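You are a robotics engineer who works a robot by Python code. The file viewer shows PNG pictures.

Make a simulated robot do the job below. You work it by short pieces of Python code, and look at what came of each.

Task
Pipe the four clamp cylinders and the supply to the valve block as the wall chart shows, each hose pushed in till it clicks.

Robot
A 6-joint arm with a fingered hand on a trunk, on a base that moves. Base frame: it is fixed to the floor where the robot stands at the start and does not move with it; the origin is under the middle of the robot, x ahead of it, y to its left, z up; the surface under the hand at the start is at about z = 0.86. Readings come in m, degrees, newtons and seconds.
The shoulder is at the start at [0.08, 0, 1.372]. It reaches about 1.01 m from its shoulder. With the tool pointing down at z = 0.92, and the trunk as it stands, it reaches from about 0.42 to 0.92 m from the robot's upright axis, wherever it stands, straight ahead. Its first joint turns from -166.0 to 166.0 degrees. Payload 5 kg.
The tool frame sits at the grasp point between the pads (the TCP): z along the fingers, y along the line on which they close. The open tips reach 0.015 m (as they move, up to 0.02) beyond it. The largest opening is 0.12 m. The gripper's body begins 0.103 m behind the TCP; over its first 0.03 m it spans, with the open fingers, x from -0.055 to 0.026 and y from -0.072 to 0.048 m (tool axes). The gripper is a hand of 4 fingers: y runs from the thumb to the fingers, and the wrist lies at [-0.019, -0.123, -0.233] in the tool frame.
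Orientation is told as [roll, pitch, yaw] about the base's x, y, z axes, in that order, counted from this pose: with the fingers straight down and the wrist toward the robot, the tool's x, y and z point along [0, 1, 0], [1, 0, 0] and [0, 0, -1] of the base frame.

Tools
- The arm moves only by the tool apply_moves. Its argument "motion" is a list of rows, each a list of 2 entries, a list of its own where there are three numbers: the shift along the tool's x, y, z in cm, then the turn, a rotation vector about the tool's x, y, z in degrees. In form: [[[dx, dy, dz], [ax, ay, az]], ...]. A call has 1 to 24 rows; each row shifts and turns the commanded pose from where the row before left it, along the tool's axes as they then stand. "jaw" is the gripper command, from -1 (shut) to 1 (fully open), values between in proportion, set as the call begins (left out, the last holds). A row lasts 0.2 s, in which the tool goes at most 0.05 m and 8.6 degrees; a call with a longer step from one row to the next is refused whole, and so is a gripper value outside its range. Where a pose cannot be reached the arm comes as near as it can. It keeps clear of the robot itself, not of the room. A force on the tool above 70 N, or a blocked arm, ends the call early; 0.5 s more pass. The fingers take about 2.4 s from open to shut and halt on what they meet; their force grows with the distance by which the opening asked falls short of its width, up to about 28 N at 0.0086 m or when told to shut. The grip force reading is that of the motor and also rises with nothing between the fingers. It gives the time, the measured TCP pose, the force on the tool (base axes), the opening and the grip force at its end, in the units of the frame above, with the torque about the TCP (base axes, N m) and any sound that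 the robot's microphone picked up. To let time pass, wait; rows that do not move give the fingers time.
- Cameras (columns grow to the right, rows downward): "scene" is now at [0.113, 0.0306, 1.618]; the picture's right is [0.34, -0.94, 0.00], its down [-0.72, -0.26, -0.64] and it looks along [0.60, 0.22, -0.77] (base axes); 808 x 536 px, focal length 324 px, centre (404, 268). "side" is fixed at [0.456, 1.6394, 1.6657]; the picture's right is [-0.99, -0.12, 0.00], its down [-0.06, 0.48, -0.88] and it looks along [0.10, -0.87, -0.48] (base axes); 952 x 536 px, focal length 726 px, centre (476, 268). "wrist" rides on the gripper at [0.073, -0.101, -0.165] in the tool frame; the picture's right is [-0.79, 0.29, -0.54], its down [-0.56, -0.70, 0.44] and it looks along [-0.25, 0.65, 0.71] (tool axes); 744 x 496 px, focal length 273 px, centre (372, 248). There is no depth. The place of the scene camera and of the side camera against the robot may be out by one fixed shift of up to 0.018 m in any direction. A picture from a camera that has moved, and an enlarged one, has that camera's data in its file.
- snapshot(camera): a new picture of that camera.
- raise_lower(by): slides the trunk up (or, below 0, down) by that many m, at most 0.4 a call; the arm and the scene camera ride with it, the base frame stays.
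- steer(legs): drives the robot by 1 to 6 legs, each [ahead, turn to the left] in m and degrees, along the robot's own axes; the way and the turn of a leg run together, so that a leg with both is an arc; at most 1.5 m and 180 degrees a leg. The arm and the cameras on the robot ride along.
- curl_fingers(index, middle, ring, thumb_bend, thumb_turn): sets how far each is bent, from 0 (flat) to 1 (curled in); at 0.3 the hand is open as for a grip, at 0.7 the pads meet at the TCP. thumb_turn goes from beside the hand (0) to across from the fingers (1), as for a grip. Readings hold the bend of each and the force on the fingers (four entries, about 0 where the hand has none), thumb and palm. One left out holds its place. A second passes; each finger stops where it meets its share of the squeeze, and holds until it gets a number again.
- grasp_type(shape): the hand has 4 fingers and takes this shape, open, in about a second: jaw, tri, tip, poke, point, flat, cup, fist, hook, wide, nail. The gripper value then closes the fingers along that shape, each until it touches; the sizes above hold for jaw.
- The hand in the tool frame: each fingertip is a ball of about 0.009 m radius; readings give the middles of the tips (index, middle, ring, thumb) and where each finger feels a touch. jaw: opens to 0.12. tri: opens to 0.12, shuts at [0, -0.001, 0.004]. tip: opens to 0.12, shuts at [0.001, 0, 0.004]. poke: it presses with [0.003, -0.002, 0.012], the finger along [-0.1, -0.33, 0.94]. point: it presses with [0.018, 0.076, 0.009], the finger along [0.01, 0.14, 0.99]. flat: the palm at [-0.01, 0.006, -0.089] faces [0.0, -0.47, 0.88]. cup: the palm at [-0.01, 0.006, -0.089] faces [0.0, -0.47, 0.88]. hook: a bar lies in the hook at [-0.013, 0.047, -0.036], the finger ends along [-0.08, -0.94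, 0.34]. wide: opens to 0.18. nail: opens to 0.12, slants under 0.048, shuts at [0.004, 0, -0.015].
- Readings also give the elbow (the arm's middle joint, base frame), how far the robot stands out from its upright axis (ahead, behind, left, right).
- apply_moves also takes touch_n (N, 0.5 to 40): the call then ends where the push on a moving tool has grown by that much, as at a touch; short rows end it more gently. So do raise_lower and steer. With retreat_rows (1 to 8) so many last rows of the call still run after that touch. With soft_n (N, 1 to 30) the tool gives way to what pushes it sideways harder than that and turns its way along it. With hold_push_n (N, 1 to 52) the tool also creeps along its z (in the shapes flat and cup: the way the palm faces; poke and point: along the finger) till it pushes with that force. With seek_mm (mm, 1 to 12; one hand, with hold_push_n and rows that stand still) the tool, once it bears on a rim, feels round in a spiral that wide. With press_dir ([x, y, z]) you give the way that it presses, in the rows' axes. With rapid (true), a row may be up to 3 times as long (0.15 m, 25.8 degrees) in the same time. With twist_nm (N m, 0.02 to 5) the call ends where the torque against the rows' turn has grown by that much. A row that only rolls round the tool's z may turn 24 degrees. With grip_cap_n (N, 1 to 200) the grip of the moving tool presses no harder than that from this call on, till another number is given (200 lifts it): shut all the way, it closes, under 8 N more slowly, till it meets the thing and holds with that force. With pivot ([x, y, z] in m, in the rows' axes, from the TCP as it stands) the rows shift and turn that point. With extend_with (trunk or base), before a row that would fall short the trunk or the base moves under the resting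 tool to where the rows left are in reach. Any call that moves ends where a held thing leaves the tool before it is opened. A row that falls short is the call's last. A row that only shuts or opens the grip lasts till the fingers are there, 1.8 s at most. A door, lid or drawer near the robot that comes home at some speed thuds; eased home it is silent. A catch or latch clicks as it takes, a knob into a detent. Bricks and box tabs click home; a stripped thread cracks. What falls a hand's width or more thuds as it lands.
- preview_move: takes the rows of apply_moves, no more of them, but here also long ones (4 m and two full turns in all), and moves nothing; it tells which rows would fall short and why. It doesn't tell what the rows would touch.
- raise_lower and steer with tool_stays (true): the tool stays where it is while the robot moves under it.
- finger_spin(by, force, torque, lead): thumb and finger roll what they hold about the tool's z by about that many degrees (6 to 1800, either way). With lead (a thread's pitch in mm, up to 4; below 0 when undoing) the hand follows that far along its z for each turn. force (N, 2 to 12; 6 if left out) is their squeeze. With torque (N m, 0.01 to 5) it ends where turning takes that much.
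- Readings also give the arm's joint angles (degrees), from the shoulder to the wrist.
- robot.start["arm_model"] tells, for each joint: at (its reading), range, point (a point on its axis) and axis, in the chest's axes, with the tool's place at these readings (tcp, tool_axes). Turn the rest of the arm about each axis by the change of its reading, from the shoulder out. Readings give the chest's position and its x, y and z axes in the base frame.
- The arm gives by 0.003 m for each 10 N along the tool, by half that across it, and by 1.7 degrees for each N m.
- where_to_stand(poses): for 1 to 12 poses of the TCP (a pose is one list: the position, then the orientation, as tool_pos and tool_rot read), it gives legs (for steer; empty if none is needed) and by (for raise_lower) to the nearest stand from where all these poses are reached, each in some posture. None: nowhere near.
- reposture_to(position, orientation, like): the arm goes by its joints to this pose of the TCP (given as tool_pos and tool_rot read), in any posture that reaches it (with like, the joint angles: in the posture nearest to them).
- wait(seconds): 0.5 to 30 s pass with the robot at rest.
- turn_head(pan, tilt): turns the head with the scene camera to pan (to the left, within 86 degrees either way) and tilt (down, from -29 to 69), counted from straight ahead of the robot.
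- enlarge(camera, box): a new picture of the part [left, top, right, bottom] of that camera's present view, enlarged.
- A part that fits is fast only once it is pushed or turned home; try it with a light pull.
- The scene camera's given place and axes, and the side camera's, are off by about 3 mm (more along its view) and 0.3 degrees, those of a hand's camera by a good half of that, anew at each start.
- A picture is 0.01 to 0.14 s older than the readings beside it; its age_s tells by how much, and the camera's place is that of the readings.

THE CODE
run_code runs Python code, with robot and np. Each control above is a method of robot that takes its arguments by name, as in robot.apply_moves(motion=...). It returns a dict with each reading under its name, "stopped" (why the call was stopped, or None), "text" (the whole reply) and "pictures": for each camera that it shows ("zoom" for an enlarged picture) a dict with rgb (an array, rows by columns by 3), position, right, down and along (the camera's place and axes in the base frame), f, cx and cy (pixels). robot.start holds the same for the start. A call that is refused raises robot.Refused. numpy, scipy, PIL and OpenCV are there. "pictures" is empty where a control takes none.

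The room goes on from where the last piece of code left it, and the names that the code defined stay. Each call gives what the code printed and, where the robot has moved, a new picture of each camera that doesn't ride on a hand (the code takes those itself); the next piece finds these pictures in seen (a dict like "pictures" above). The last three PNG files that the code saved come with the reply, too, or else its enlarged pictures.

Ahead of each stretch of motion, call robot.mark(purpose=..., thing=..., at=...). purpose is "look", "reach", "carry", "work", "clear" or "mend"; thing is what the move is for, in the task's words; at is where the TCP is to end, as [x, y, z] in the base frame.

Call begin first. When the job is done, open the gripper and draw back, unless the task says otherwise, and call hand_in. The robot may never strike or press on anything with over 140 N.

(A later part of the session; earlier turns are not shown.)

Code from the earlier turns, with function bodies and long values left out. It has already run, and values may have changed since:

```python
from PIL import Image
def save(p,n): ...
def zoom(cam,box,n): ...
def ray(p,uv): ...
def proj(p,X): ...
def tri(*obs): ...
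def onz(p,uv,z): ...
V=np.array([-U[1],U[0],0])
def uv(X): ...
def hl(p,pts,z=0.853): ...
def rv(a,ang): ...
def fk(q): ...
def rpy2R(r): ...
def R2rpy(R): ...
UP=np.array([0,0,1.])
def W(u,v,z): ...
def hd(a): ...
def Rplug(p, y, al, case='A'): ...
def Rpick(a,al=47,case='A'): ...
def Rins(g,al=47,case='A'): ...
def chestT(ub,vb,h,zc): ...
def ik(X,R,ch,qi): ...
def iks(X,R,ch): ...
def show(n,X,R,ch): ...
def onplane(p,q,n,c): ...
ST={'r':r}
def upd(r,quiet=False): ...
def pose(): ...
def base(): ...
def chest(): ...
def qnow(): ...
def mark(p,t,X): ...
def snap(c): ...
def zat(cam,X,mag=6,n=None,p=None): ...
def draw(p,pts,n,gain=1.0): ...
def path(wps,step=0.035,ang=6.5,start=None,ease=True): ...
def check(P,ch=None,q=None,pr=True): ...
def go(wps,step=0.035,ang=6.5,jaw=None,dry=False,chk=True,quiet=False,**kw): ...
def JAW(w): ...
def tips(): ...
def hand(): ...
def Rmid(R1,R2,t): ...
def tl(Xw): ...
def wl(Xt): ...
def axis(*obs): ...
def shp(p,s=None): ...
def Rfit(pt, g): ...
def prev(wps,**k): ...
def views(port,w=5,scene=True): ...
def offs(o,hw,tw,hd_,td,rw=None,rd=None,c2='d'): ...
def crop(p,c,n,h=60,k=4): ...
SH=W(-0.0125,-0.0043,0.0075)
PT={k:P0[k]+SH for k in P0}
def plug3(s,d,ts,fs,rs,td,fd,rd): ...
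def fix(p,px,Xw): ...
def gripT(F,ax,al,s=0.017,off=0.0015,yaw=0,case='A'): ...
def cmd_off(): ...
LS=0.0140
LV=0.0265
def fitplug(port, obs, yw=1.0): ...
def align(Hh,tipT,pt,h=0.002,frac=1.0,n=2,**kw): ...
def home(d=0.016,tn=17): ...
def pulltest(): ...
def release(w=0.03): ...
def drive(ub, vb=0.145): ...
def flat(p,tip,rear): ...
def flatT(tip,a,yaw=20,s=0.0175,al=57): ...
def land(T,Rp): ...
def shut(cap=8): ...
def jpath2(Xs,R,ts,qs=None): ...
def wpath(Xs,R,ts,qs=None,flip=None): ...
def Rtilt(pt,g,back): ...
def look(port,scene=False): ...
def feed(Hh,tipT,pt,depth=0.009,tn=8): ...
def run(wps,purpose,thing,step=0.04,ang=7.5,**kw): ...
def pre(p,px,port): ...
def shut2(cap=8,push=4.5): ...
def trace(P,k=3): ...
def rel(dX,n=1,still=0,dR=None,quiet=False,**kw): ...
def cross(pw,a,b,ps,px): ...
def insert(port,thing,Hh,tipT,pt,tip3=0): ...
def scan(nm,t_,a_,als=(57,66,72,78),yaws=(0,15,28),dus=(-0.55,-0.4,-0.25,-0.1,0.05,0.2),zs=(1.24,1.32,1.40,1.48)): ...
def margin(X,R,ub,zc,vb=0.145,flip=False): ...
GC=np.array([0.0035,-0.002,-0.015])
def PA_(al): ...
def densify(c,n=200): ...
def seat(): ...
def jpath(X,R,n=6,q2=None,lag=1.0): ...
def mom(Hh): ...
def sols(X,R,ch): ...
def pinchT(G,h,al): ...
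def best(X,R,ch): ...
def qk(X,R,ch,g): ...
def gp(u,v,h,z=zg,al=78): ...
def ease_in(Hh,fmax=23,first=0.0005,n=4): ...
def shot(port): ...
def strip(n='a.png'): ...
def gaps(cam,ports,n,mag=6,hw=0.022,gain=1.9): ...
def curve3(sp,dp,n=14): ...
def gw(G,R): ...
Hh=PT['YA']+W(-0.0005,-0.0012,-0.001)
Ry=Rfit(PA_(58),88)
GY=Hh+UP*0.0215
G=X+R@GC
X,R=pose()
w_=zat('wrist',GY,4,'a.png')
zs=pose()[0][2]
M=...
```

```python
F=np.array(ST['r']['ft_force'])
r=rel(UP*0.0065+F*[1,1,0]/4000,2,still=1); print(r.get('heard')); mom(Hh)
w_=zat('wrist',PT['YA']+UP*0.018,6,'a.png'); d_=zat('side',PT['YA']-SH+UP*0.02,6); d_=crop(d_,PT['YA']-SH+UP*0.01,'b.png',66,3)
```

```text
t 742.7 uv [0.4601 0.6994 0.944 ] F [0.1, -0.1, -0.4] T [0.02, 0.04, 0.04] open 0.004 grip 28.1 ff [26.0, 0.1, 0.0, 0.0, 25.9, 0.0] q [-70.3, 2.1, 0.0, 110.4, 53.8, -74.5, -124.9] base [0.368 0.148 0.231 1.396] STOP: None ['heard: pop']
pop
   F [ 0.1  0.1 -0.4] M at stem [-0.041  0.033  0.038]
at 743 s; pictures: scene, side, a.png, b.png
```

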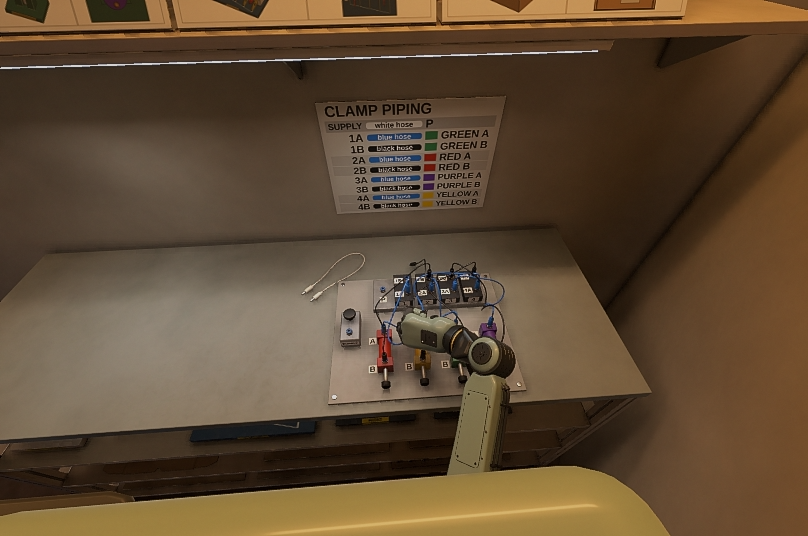

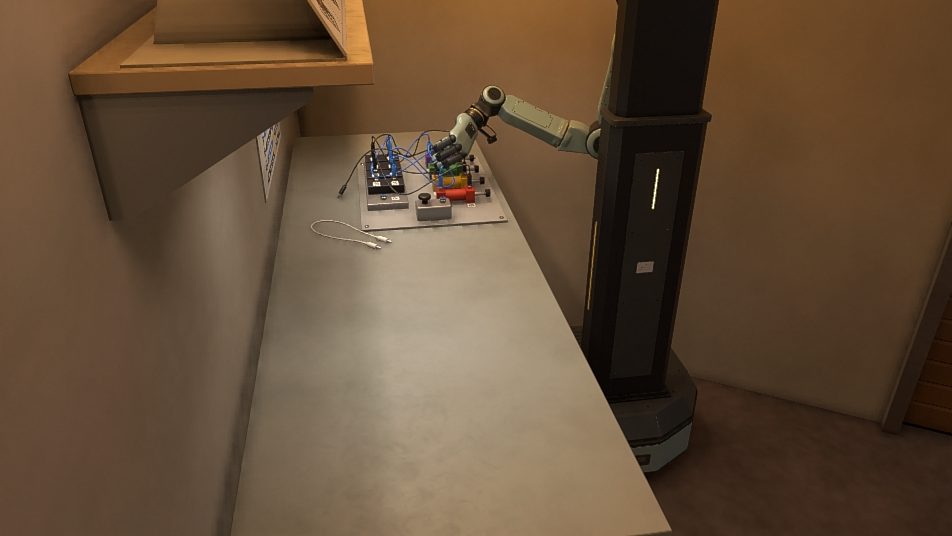

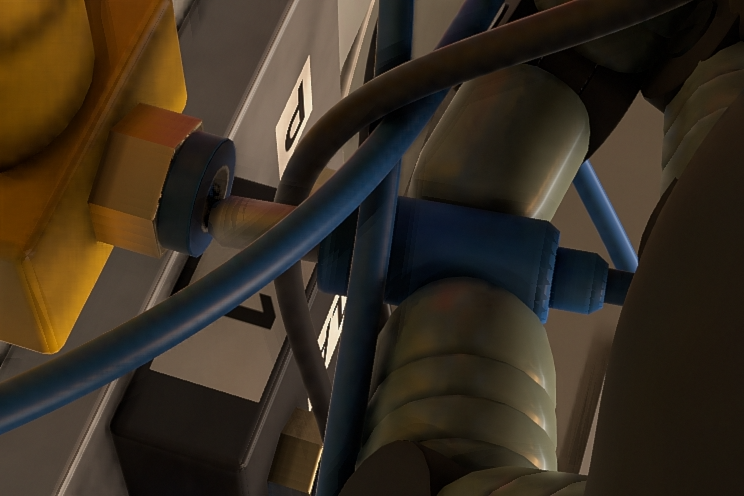

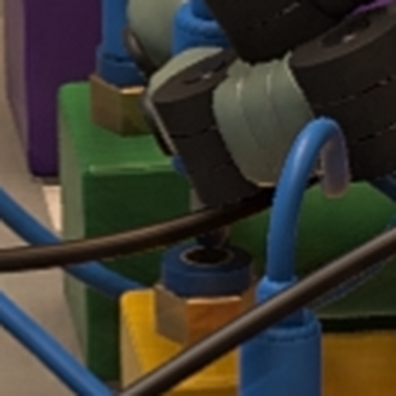

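```python
Hh,tipT,pt=fitplug('YA',[(w_,0,(216,197),{0:(210,219),LS+LV+0.005:(604,283)}),(d_,1,(208,257),{0:(212,247)})])
def press(port,thing,Hh,tipT,pt,up=0.0):
    X,R=pose(); D=Hh-X-R@tipT; z0=X[2]+D[2]; mark('work',thing,X+D-UP*0.014)
    if up: rel(UP*up,1,quiet=True)
    r=feed(Hh,tipT,pt,0.007,9); dep=z0-pose()[0][2]; print('depth %.4f'%dep,r.get('heard')); F,M=mom(Hh)
    if dep<0.0045: print('NOT IN'); return False
    got=bool(r.get('heard'))
    for i in range(7):
        lat=np.cross(M,UP)*0.006; k=np.linalg.norm(lat)
        if k>0.0008: lat*=0.0008/k
        r=rel(-UP*(0.0045 if F[2]<17 else 0.0025)+lat,2,quiet=True); print('depth %.4f'%(z0-pose()[0][2]),r.get('heard')); F,M=mom(Hh)
        got=got or bool(r.get('heard'))
        if (got and F[2]>16) or F[2]>25: break
    hand(); return got
ok=press('YA','blue hose at YELLOW A',Hh,tipT,pt,0.0015); print(ok)
w_=zat('wrist',PT['YA']+UP*0.018,6,'a.png')
```

```text
tipT [ 0.0312 -0.0064 -0.0005] alpha 54.3 skew -5.2 sd [0.2 0.3 0.4 2.  1.3] chi 2.7 grip from front 0.0176 off 0.0034
hole [0.4622 0.6835 0.9167] map diff [-0.0005 -0.0008 -0.0015] hole-tip [-0.0037  0.0013 -0.0011] axis [ 0.0931  0.0637 -0.9936]
t 745.6 uv [0.4581 0.7019 0.9367] F [-2.0, 3.9, 4.6] T [0.05, 0.12, -0.09] open 0.0039 grip 27.8 ff [27.7, 0.0, 0.0, 0.1, 24.9, 0.0] q [-70.5, 2.1, 0.0, 108.9, 54.1, -73.4, -125.8] base [0.368 0.147 0.231 1.396] STOP: None []
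tips [0.0049, 0.0074, -0.0151] [0.0019, -0.0155, -0.0177] touch [[0.0055, 0.0027, -0.0166], None, None, [0.0028, -0.0088, -0.019]] bend [0.75, 1.0, 1.0, 0.48, 1.0]
depth 0.0062 None
   F [-4.3 -0.8  4.6] M at stem [ 0.003 -0.003 -0.007]
depth 0.0073 None
   F [-3.4 -0.9 10.8] M at stem [0.024 0.034 0.026]
depth 0.0089 None
   F [-4.1  0.9 16.7] M at stem [-0.051  0.09  -0.007]
depth 0.0123 None
   F [-3.2  2.4 21.1] M at stem [-0.002  0.129 -0.026]
depth 0.0149 None
   F [-5.   3.5 22.2] M at stem [-0.071  0.13  -0.01 ]
depth 0.0160 None
   F [-5.2  3.3 23.5] M at stem [-0.215  0.116 -0.016]
depth 0.0172 None
   F [-2.   7.7 25.8] M at stem [-0.244  0.126 -0.035]
tips [0.0054, 0.008, -0.0146] [-0.0004, -0.0129, -0.0201] touch [[0.0066, 0.0035, -0.018], None, None, [0.0014, -0.0064, -0.0215]] bend [0.75, 1.0, 1.0, 0.48, 1.0]
False
at 750 s; pictures: scene, side, a.png
```

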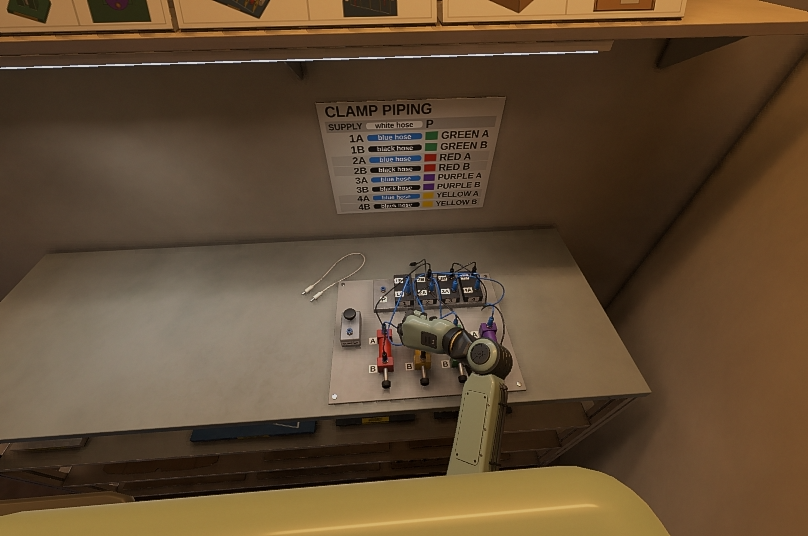

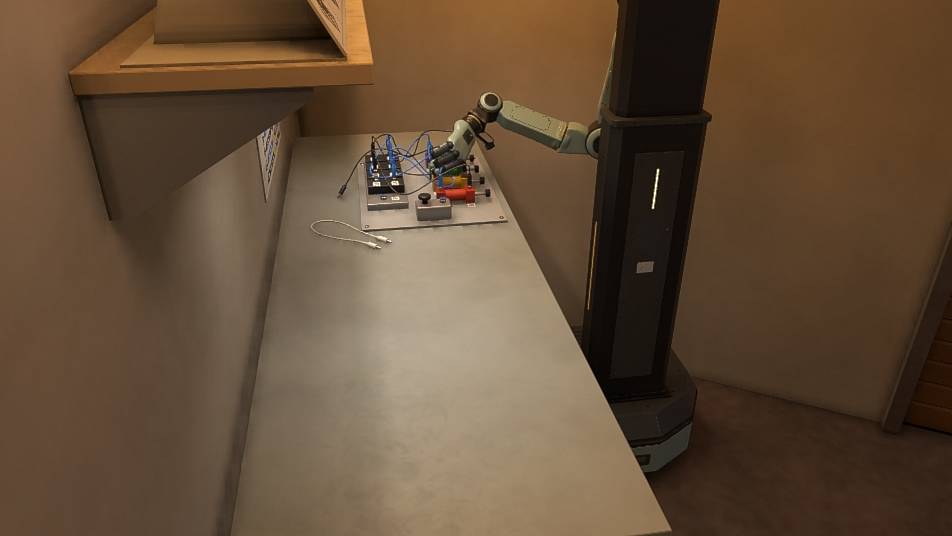

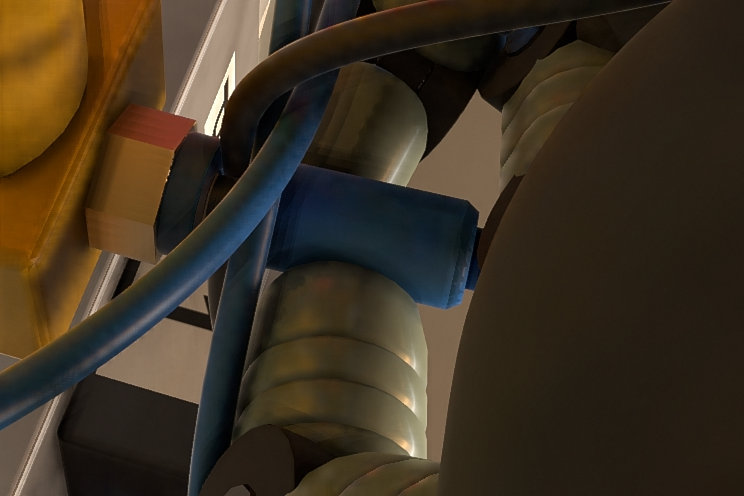

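```python
F=np.array(ST['r']['ft_force']); mark('mend','blue hose at YELLOW A',Hh+UP*0.027-pose()[1]@GC)
rel(UP*(F[2]-1)/2150+F*[1,1,0]/2500,2,quiet=True); mom(Hh)
rel([0,0,0],1,jaw=JAW(0.019),quiet=True)
if ST['r']['opening']<0.014: rel([0,0,0],1,jaw=JAW(0.019),quiet=True)
X,R=pose(); tgt=Hh+UP*0.026-R@GC; print(uv(tgt-X))
rel(tgt-X,2); mom(Hh)
w_=zat('wrist',PT['YA']+UP*0.015,6); Image.fromarray(np.clip(w_['rgb']*1.8,0,255).astype(np.uint8)).save('a.png'); d_=zat('side',PT['YA']-SH+UP*0.02,6); d_=crop(d_,PT['YA']-SH+UP*0.01,'b.png',66,4)
```

```text
F [-1.2  7.3  4.1] M at stem [0.047 0.058 0.045]
[ 0.0003 -0.0072  0.0092]
t 754.7 uv [0.4613 0.6995 0.9336] F [0.5, -0.2, -0.1] T [0.03, -0.02, 0.02] open 0.0198 grip 0.2 ff [0.1, 0.0, 0.0, 0.0, 0.0, 0.0] q [-69.9, 1.7, 0.0, 108.8, 54.6, -73.4, -126.6] base [0.368 0.148 0.231 1.396] STOP: None []
   F [ 0.3  0.4 -0.1] M at stem [0.017 0.03  0.014]
at 755 s; pictures: scene, side, a.png, b.png
```

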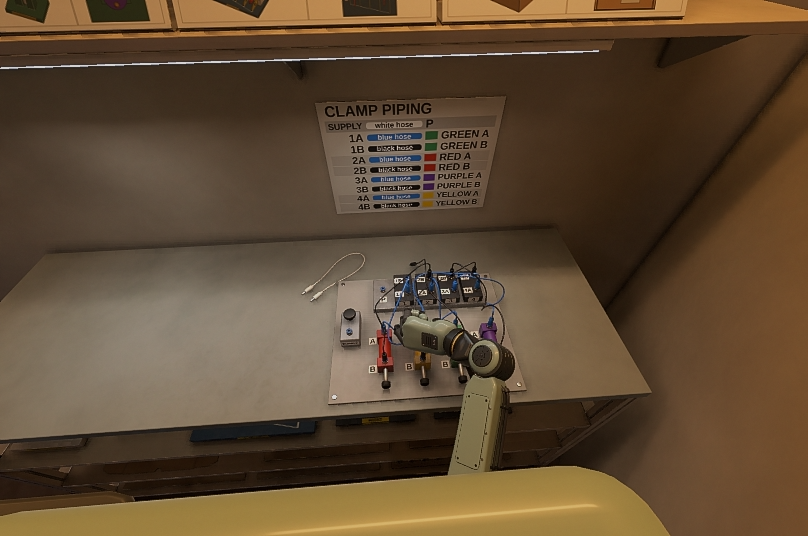

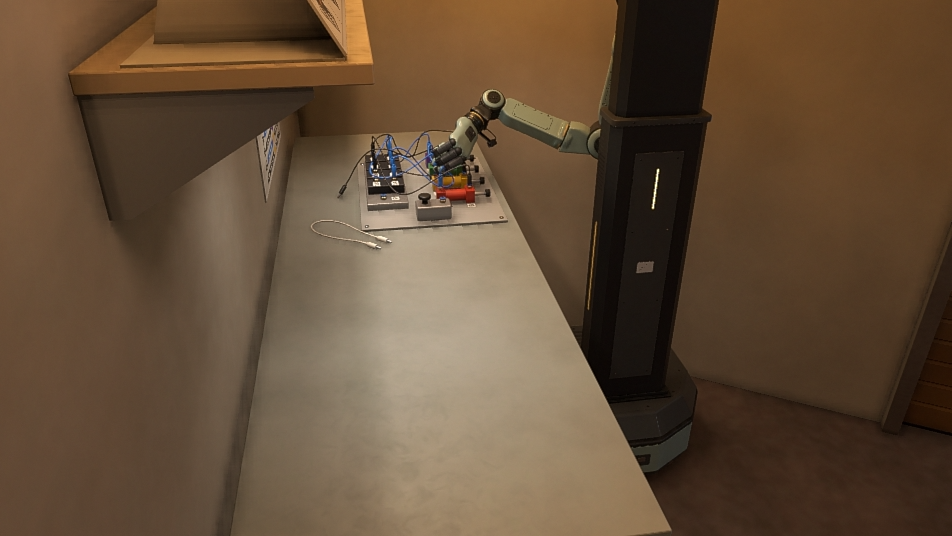

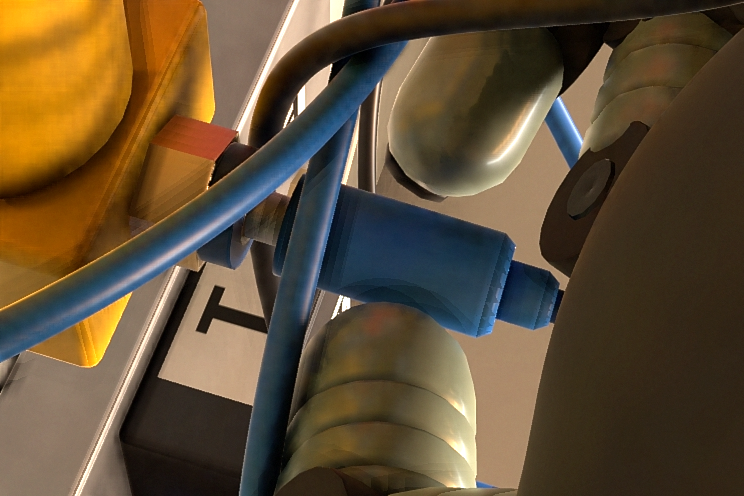

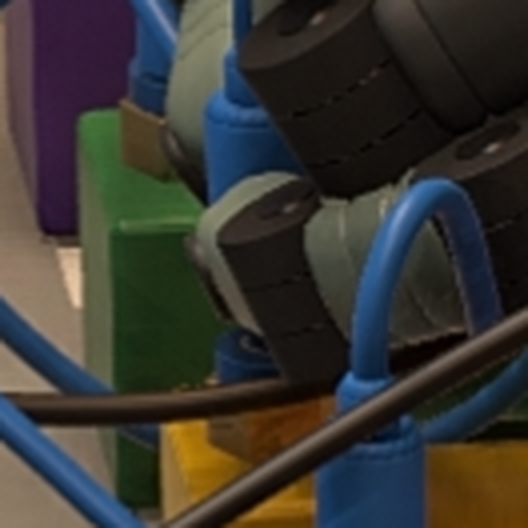

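```python
def pstep(dz,roll=0,lat=np.zeros(3),n=2,still=1):
    X,R=pose(); fw=np.cross(R[:,1],UP); fw/=np.linalg.norm(fw); r_=R@GC
    dX=-UP*dz+lat+(r_-rv(fw,np.radians(roll))@r_)
    r=rel(dX,n,still=still,dR=fw*roll,quiet=True); X,R=pose(); F=np.array(r['ft_force']); Mg=np.array(r['wrist_torque'])-np.cross(R@GC,F)
    print('G',uv(X+R@GC-Hh).round(4),'F',uv(F).round(1),'Mg %.3f'%(Mg@fw),r.get('heard'),r['stopped'] or '','thumb',r['fingertips'][3]); return r,F,Mg@fw
def drive_home(n=4,f0=0.0):
    r,F,m=pstep(0.009,5,n=3); got=bool(r.get('heard'))
    for i in range(n):
        if (got and F[2]>15) or F[2]>27: break
        r,F,m=pstep(0.003,float(np.clip(m/0.025,-3,3)),np.clip(F*[1,1,0]/5000,-0.001,0.001)); got=got or bool(r.get('heard'))
    return got
X,R=pose(); print(uv(X+R@GC-Hh))
rel(Hh+UP*0.026-R@GC-X,1,quiet=True)
rel([0,0,0],1,jaw=-1.0,quiet=True); hand(); mom(Hh); X,R=pose(); print(uv(X+R@GC-Hh))
mark('work','blue hose at YELLOW A',X-UP*0.006)
ok=drive_home(3); print(ok)
w_=zat('wrist',PT['YA']+UP*0.015,6); Image.fromarray(np.clip(w_['rgb']*1.8,0,255).astype(np.uint8)).save('a.png')
```

```text
[0.0006 0.0013 0.0219]
tips [0.0067, 0.0086, -0.0149] [0.0016, -0.0153, -0.0174] touch [[0.0062, 0.0036, -0.015], None, None, [0.0018, -0.0085, -0.0171]] bend [0.75, 1.0, 1.0, 0.48, 1.0]
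   F [-0.9 -0.  -0.7] M at stem [-0.007  0.091 -0.016]
[ 0.0013 -0.0002  0.0253]
G [-0.0004 -0.0001  0.0243] F [-3.2 -1.3 12.6] Mg 0.114 None  thumb [0.0004, -0.0135, -0.0189]
G [-0.0001  0.0012  0.0215] F [-0.2 -1.  15. ] Mg 0.076 None  thumb [-0.0006, -0.0142, -0.0181]
G [ 0.0009 -0.001   0.0195] F [-1.4  0.1 12.9] Mg 0.061 snap  thumb [-0.0006, -0.0142, -0.0181]
G [ 0.0008 -0.001   0.0171] F [-1.8  0.2 18.5] Mg 0.047 None  thumb [-0.0024, -0.0131, -0.018]
True
at 760 s; pictures: scene, side, a.png
```

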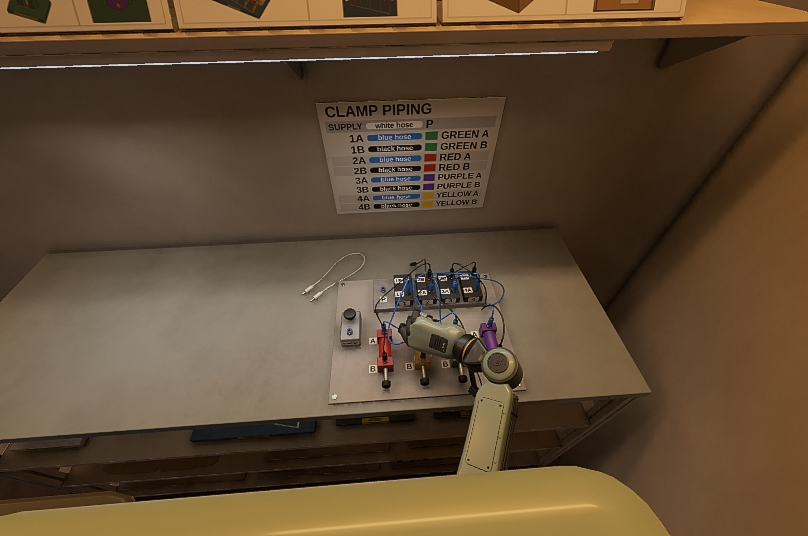

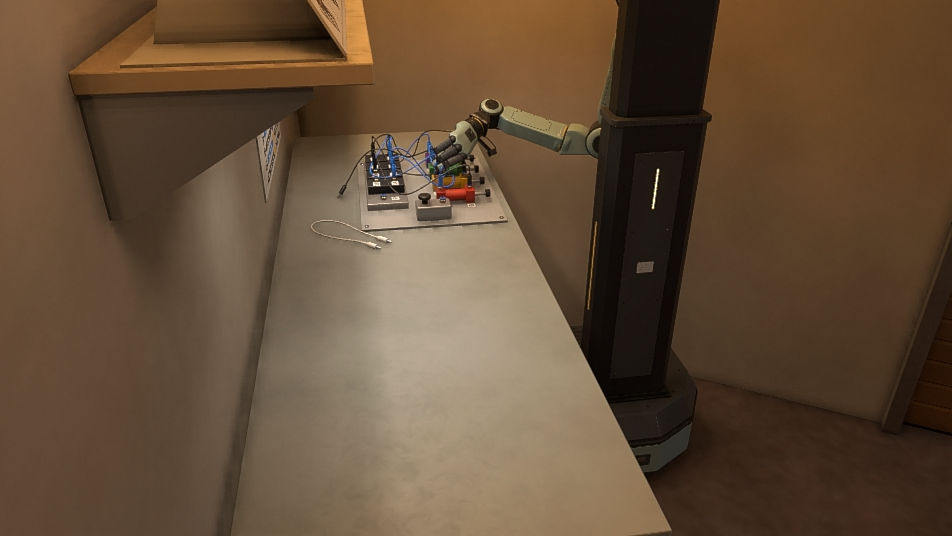

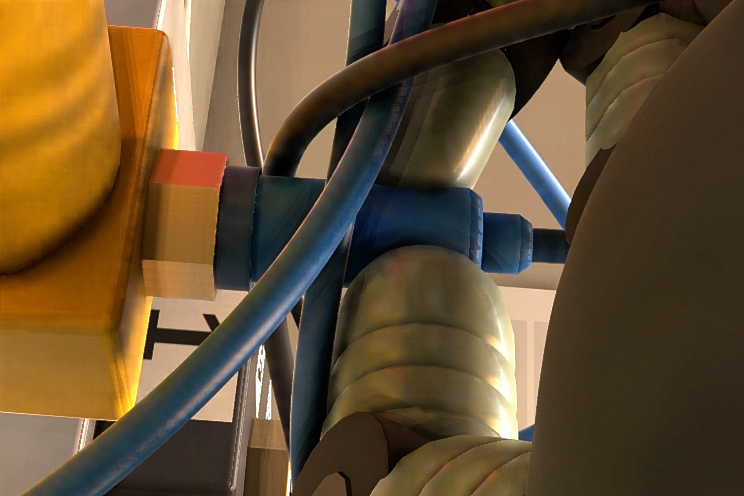

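```python
ims=[]; shot('YA')
r,F,m=pstep(-(18.5+3)/2000,-7,n=3,still=2); shot('YA')
if F[2]>-5: r,F,m=pstep(-(6.5+F[2])/2000,float(np.clip(m/0.025,-3,3)),np.clip(F*[1,1,0]/5000,-0.001,0.001),n=1,still=2); shot('YA')
mom(Hh); strip()
```

```text
G [ 0.0008 -0.0015  0.0209] F [-0.5 -0.3 -0.8] Mg 0.041 None  thumb [0.0, -0.0143, -0.0187]
G [ 0.0002 -0.001   0.0206] F [ 1.1 -0.6 -3.2] Mg 0.044 None  thumb [0.0001, -0.0142, -0.017]
   F [ 1.1 -0.6 -3.2] M at stem [0.109 0.068 0.017]
at 763 s; pictures: scene, side, a.png
```

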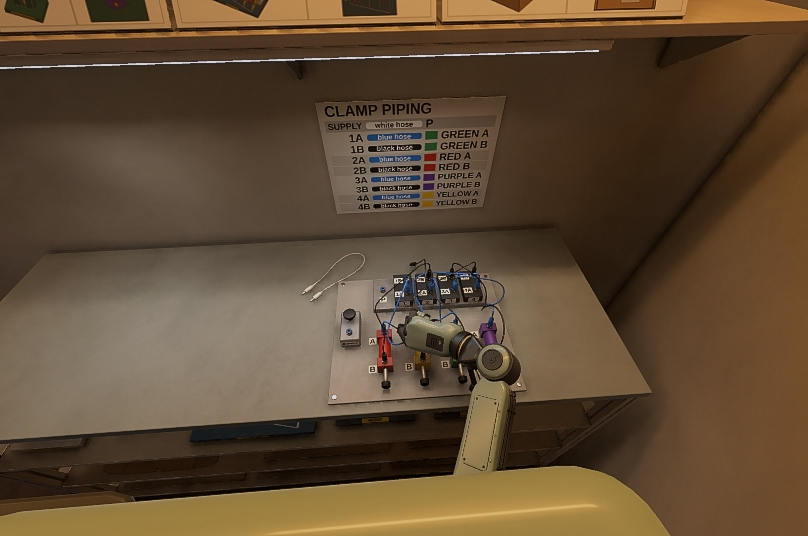

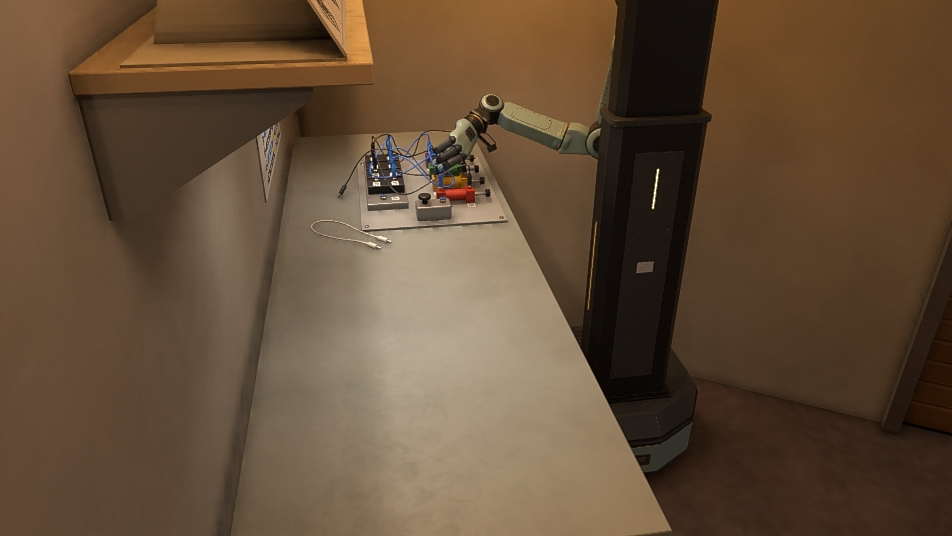

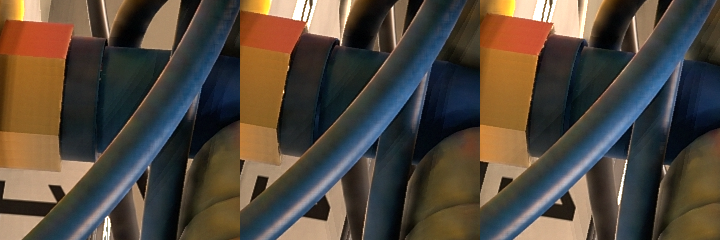

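```python
r,F,m=pstep(-0.0025,0,-V*0.0005,n=1,still=2); shot('YA'); mom(Hh); strip(); hand()
```

```text
G [-0.0001 -0.0008  0.0229] F [ 1.1 -1.5 -4. ] Mg -0.008 None  thumb [0.0007, -0.014, -0.017]
   F [ 1.1 -1.5 -4. ] M at stem [0.145 0.019 0.048]
tips [0.0057, 0.0089, -0.0154] [0.0007, -0.014, -0.017] touch [[0.0055, 0.0042, -0.0155], None, None, [0.0017, -0.008, -0.0169]] bend [0.75, 1.0, 1.0, 0.48, 1.0]
at 763 s; pictures: scene, side, a.png
```

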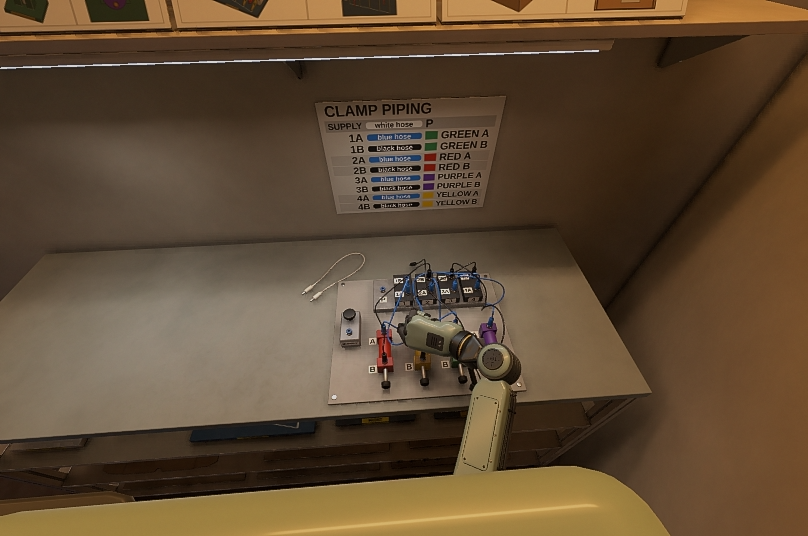

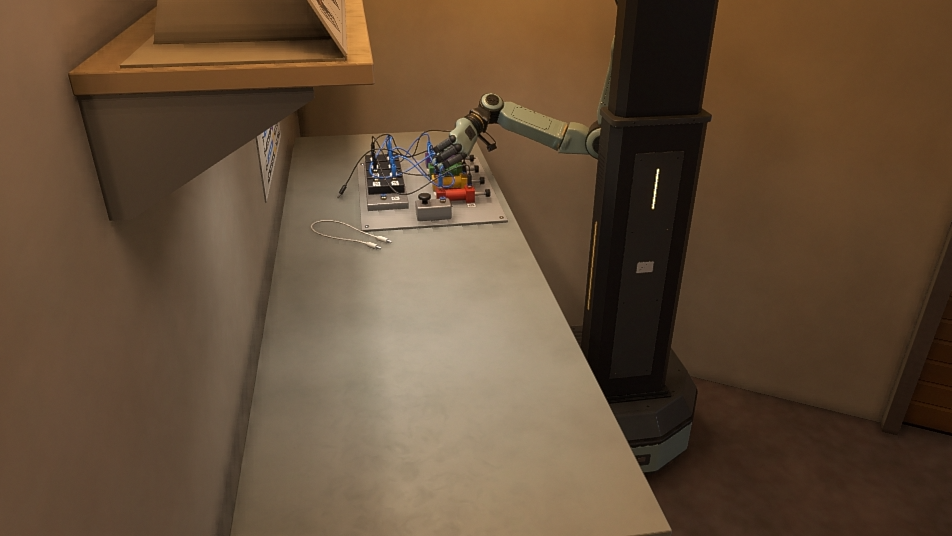

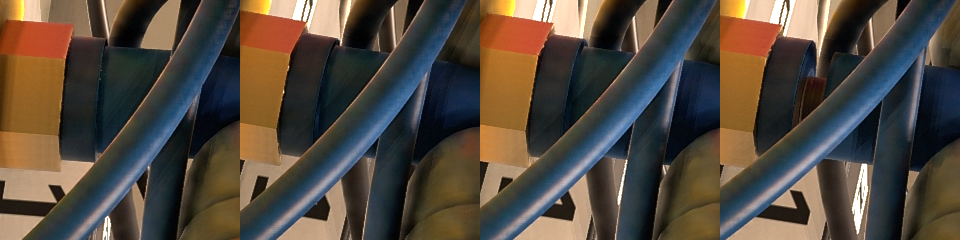

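```python
ims=[]; mark('work','blue hose at YELLOW A',pose()[0]-UP*0.004)
r,F,m=pstep(0.014,6,n=4); shot('YA')
for i in range(3):
    if F[2]>24: break
    r,F,m=pstep(min(0.004,(26-F[2])/2000),float(np.clip(m/0.04,-2,2)),np.clip(F*[1,1,0]/5000,-0.001,0.001))
shot('YA'); mom(Hh); strip(); hand()
```

```text
G [ 0.0007 -0.0012  0.0194] F [-0.  -1.2 11.4] Mg -0.024 None  thumb [-0.0017, -0.0132, -0.0179]
G [-0.0003 -0.0019  0.0183] F [ 1.3 -0.6 16.6] Mg 0.008 None  thumb [-0.0017, -0.0132, -0.0179]
G [ 0.0001 -0.0014  0.0161] F [-0.3  2.4 22.8] Mg 0.079 None  thumb [-0.0037, -0.0134, -0.0197]
G [ 0.0009 -0.0008  0.0147] F [-0.4  0.1 24.2] Mg 0.023 None  thumb [-0.0042, -0.0123, -0.0192]
   F [-0.4  0.1 24.2] M at stem [-0.134 -0.003 -0.005]
tips [0.0052, 0.0096, -0.0163] [-0.0042, -0.0123, -0.0192] touch [[0.0044, 0.0041, -0.016], None, None, [-0.0014, -0.0052, -0.0177]] bend [0.75, 1.0, 1.0, 0.48, 1.0]
at 767 s; pictures: scene, side, a.png
```

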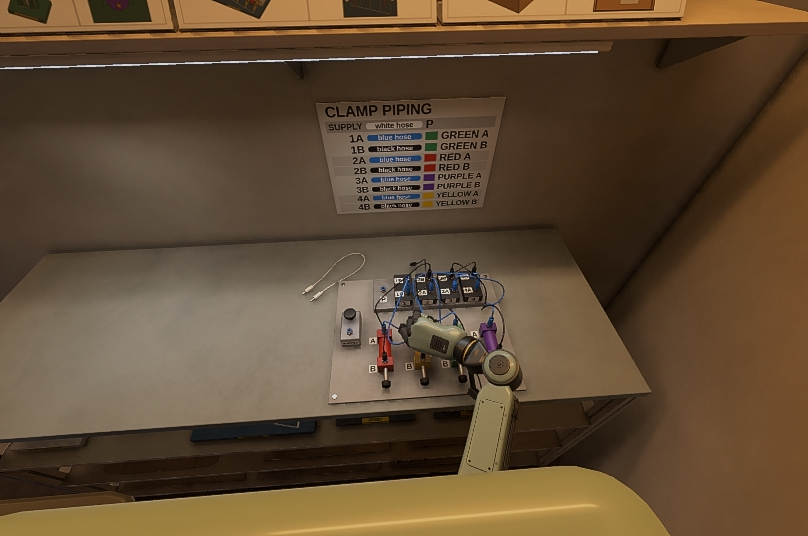

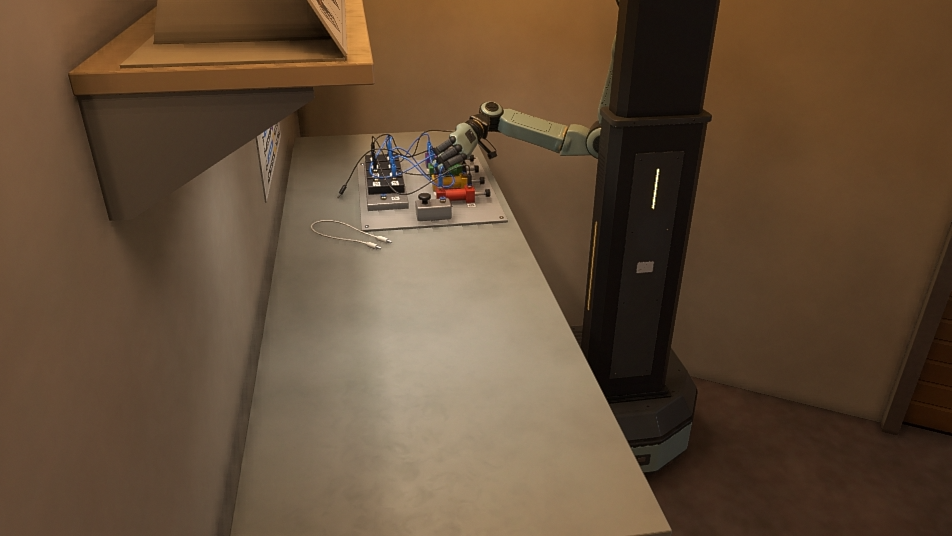

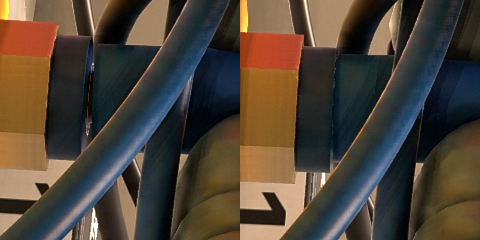

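```python
ims=[]
r,F,m=pstep(-0.0125,-5,n=3,still=2); shot('YA'); z1=(pose()[0]+pose()[1]@GC)[2]
for i in range(5):
    r,F,m=pstep(-0.0015,float(np.clip(m/0.04,-1.5,1.5)),np.clip(F*[1,1,0]/5000,-0.0007,0.0007),n=1,still=2); shot('YA')
    if F[2]<-7 or (pose()[0]+pose()[1]@GC)[2]-z1>0.0035: break
mom(Hh); strip()
```

```text
G [ 0.0004 -0.0017  0.0172] F [-0.1 -0.4  2.7] Mg 0.088 None  thumb [-0.0022, -0.0131, -0.0184]
G [ 0.0005 -0.0017  0.0171] F [-0.6  0.1  3.1] Mg 0.036 None  thumb [-0.0022, -0.0131, -0.0184]
G [ 0.0003 -0.0016  0.0174] F [ 3.  -1.1  0.3] Mg -0.027 None  thumb [-0.0022, -0.0131, -0.0184]
G [-0.0004 -0.0002  0.0177] F [ 1.3 -1.9  0.2] Mg -0.003 None  thumb [-0.0022, -0.0131, -0.0184]
G [ 0.0011 -0.0011  0.0189] F [ 0.5 -0.  -3.1] Mg 0.049 None  thumb [-0.0023, -0.0146, -0.0182]
G [ 0.0009 -0.0001  0.0191] F [ 1.1 -0.2 -3.4] Mg 0.016 None  thumb [-0.0014, -0.0142, -0.0187]
   F [ 1.1 -0.2 -3.4] M at stem [0.118 0.04  0.025]
at 771 s; pictures: scene, side, a.png
```

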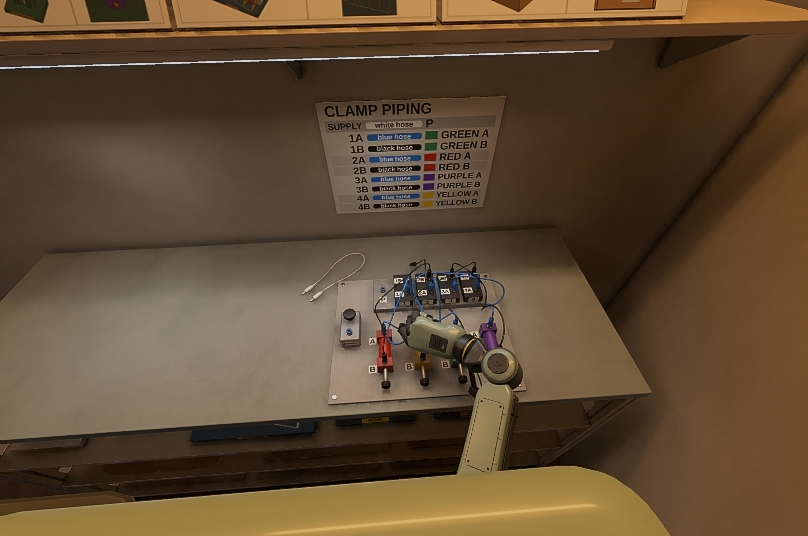

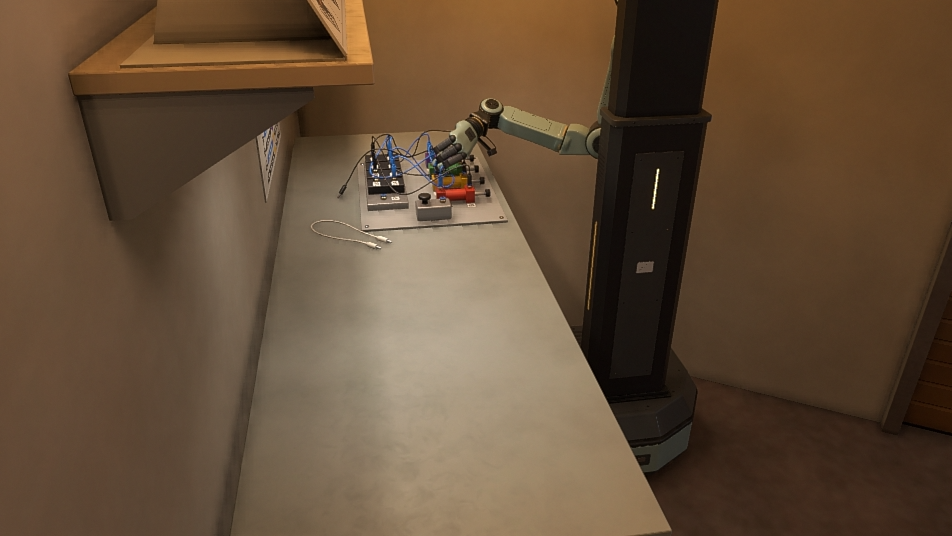

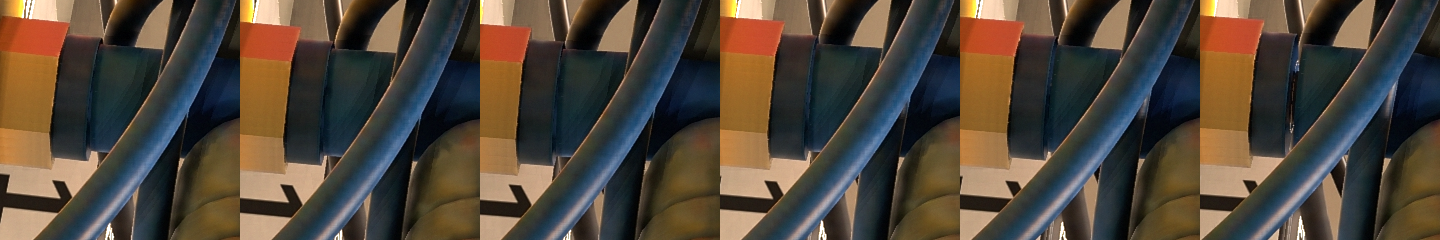

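```python
mark('mend','blue hose at YELLOW A',pose()[0]+UP*0.015)
for i in range(3):
    r,F,m=pstep(-0.0048,-2,n=2,still=0)
hand()
w_=zat('wrist',PT['YA']+UP*0.018,6,'a.png'); d_=zat('side',PT['YA']-SH+UP*0.02,6); d_=crop(d_,PT['YA']-SH+UP*0.01,'b.png',66,3)
```

```text
G [ 0.     -0.0014  0.027 ] F [-0.6  0.2  2. ] Mg -0.018 None  thumb [-0.0014, -0.0142, -0.0187]
G [ 0.0005 -0.0016  0.0308] F [-2.3  0.2 -0.6] Mg 0.048 pop  thumb [-0.0014, -0.0142, -0.0187]
G [ 0.0013 -0.0018  0.0361] F [ 0.2 -0.6  0.6] Mg -0.021 None  thumb [-0.0014, -0.0142, -0.0187]
tips [0.0063, 0.0084, -0.0146] [-0.0014, -0.0142, -0.0187] touch [[0.0055, 0.0033, -0.0147], None, None, [0.0007, -0.0076, -0.0174]] bend [0.75, 1.0, 1.0, 0.48, 1.0]
at 774 s; pictures: scene, side, a.png, b.png
```

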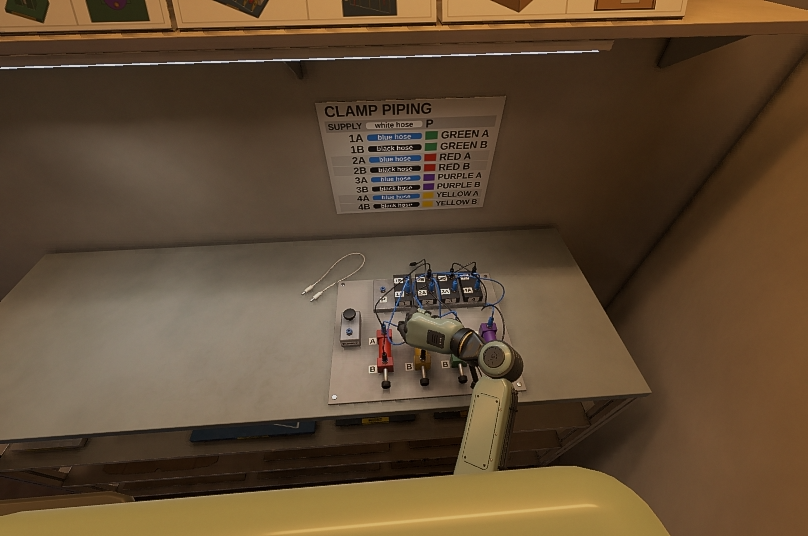

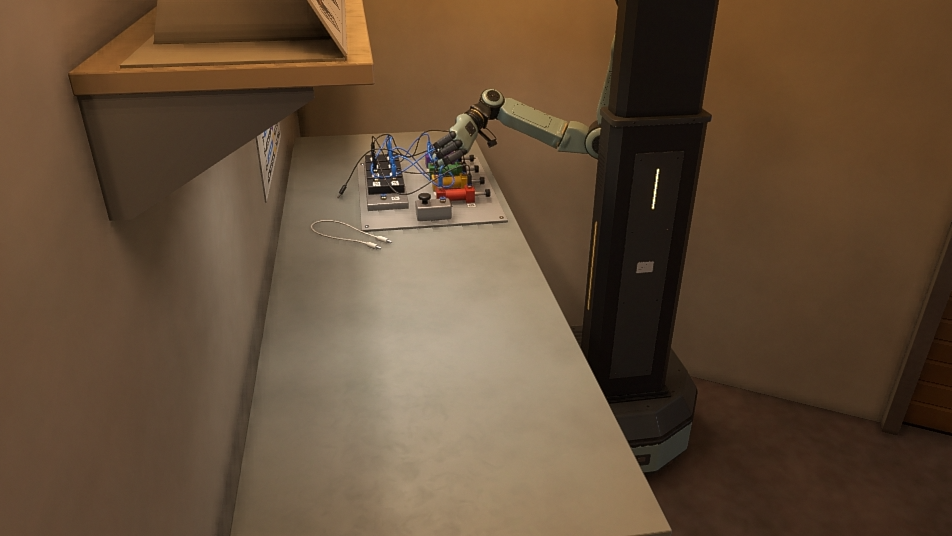

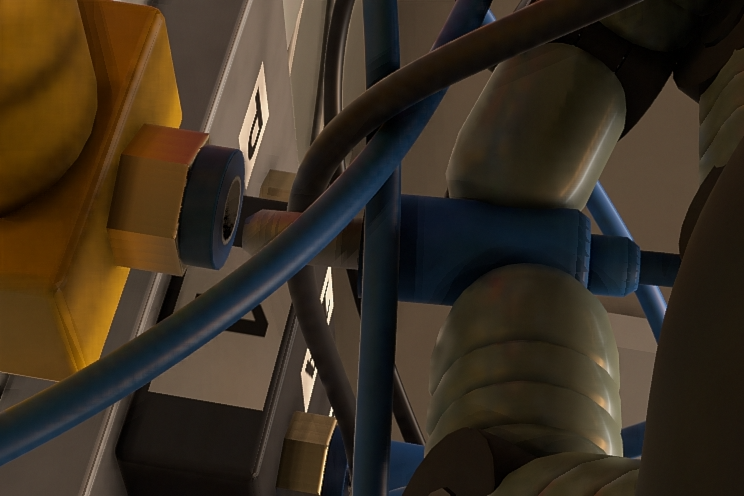

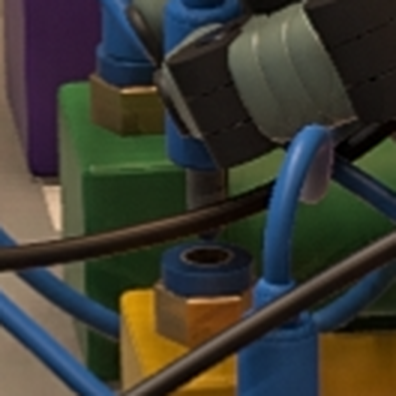

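```python
Hh,tipT,pt=fitplug('YA',[(w_,0,(231,208),{0:(243,229),LS+LV:(585,252),LS+LV+0.005:(639,266)}),(d_,1,(208,257),{0:(208,238),LS:(205,165)})])
def press(port,thing,Hh,tipT,pt,fend=20):
    X,R=pose(); D=Hh-X-R@tipT; z0=X[2]+D[2]; mark('work',thing,X+D-UP*0.014)
    r=feed(Hh,tipT,pt,0.007,9); dep=z0-pose()[0][2]; print('depth %.4f'%dep,r.get('heard')); F,M=mom(Hh)
    if dep<0.0045: print('NOT IN'); return False
    r,F,m=pstep(0.008,4,np.clip(F*[1,1,0]/5000,-0.001,0.001),n=3); got=bool(r.get('heard'))
    for i in range(6):
        if (got and F[2]>fend-2) or F[2]>25: break
        r,F,m=pstep(0.0035,float(np.clip(m/0.03,-3,3)),np.clip(F*[1,1,0]/5000,-0.001,0.001)); got=got or bool(r.get('heard'))
    return got
ims=[]; ok=press('YA','blue hose at YELLOW A',Hh,tipT,pt); print(ok); shot('YA'); strip(); w_=zat('wrist',PT['YA']+UP*0.018,6,'b.png')
```

```text
tipT [ 0.0294 -0.0061  0.003 ] alpha 52.7 skew -9.3 sd [0.2 0.3 0.3 1.7 1.1] chi 8.2 grip from front 0.0194 off 0.0023
hole [0.4609 0.6833 0.9186] map diff [-0.0018 -0.001   0.0004] hole-tip [-0.0024  0.     -0.0024] axis [ 0.0298  0.0898 -0.9955]
t 776.8 uv [0.4585 0.6977 0.9393] F [-0.8, 1.1, 6.8] T [-0.04, 0.1, -0.03] open 0.0049 grip 27.7 ff [28.0, 0.1, 0.1, 0.0, 27.8, 0.0] q [-67.9, 2.1, 0.0, 106.2, 62.1, -73.5, -126.1] base [0.368 0.148 0.231 1.396] STOP: None []
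tips [0.0063, 0.0084, -0.0146] [-0.0022, -0.0135, -0.0177] touch [[0.0049, 0.0044, -0.0161], None, None, [0.0004, -0.0064, -0.0176]] bend [0.75, 1.0, 1.0, 0.48, 1.0]
depth 0.0064 None
   F [-1.3 -0.5  6.8] M at stem [ 0.002 -0.026 -0.01 ]
G [ 0.0002 -0.0005  0.0208] F [-0.6 -1.5 13.1] Mg 0.010 None  thumb [-0.0031, -0.013, -0.018]
G [ 0.0018 -0.0003  0.0178] F [-0.6 -0.2 18. ] Mg 0.118 None  thumb [-0.0031, -0.013, -0.018]
G [ 0.001  -0.0001  0.0147] F [ 1.9 -0.2 16.5] Mg 0.044 snap  thumb [-0.0031, -0.013, -0.018]
G [ 0.0011 -0.0001  0.014 ] F [ 2.1 -1.3 21.7] Mg 0.045 None  thumb [-0.0036, -0.013, -0.0193]
True
at 780 s; pictures: scene, side, a.png, b.png
```

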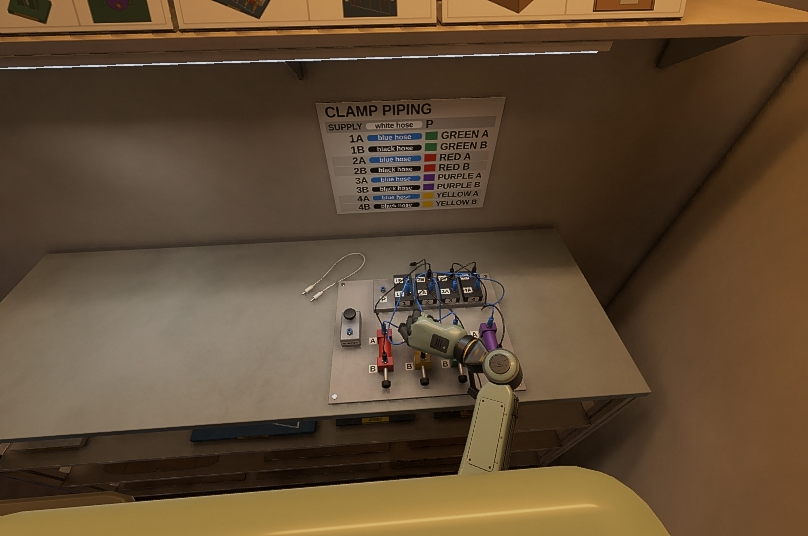

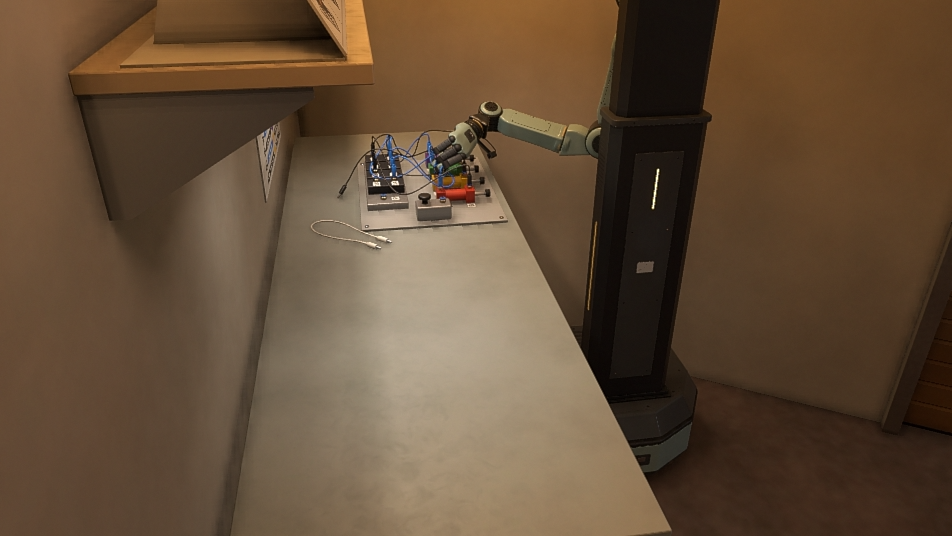

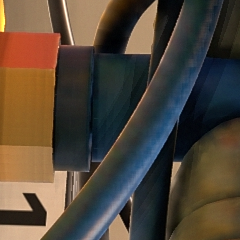

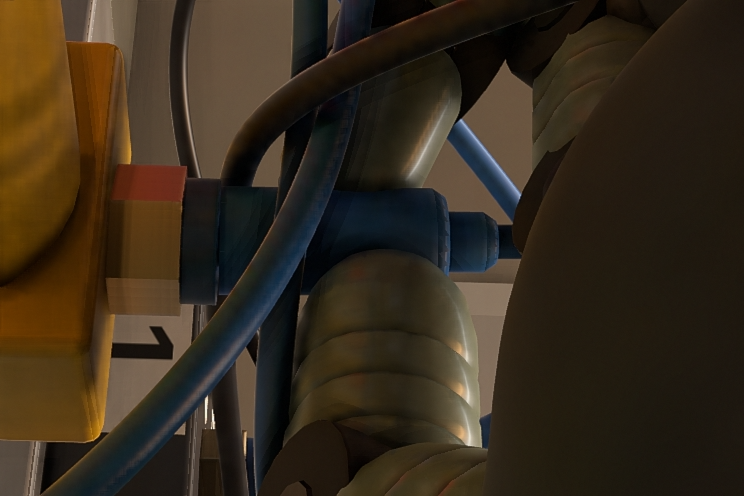

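```python
ims=[]
r,F,m=pstep(-0.0135,-5,n=3,still=2); shot('YA'); z1=(pose()[0]+pose()[1]@GC)[2]
for i in range(5):
    r,F,m=pstep(-0.0015,float(np.clip(m/0.04,-1.5,1.5)),np.clip(F*[1,1,0]/5000,-0.0007,0.0007),n=1,still=2); shot('YA')
    if F[2]<-6.5 or (pose()[0]+pose()[1]@GC)[2]-z1>0.003: break
mom(Hh); strip()
```

```text
G [ 0.0009 -0.0003  0.0155] F [ 1.1 -0.8 -2.7] Mg 0.035 None  thumb [-0.001, -0.0135, -0.0174]
G [ 0.0007 -0.0001  0.0156] F [ 2.4 -2.5 -4.5] Mg -0.008 None  thumb [-0.001, -0.0135, -0.0174]
G [0.0021 0.0011 0.0177] F [ 1.9 -2.5 -9.9] Mg 0.031 None  thumb [-0.001, -0.0135, -0.0174]
   F [ 1.9 -2.5 -9.9] M at stem [ 0.063  0.091 -0.018]
at 783 s; pictures: scene, side, a.png
```

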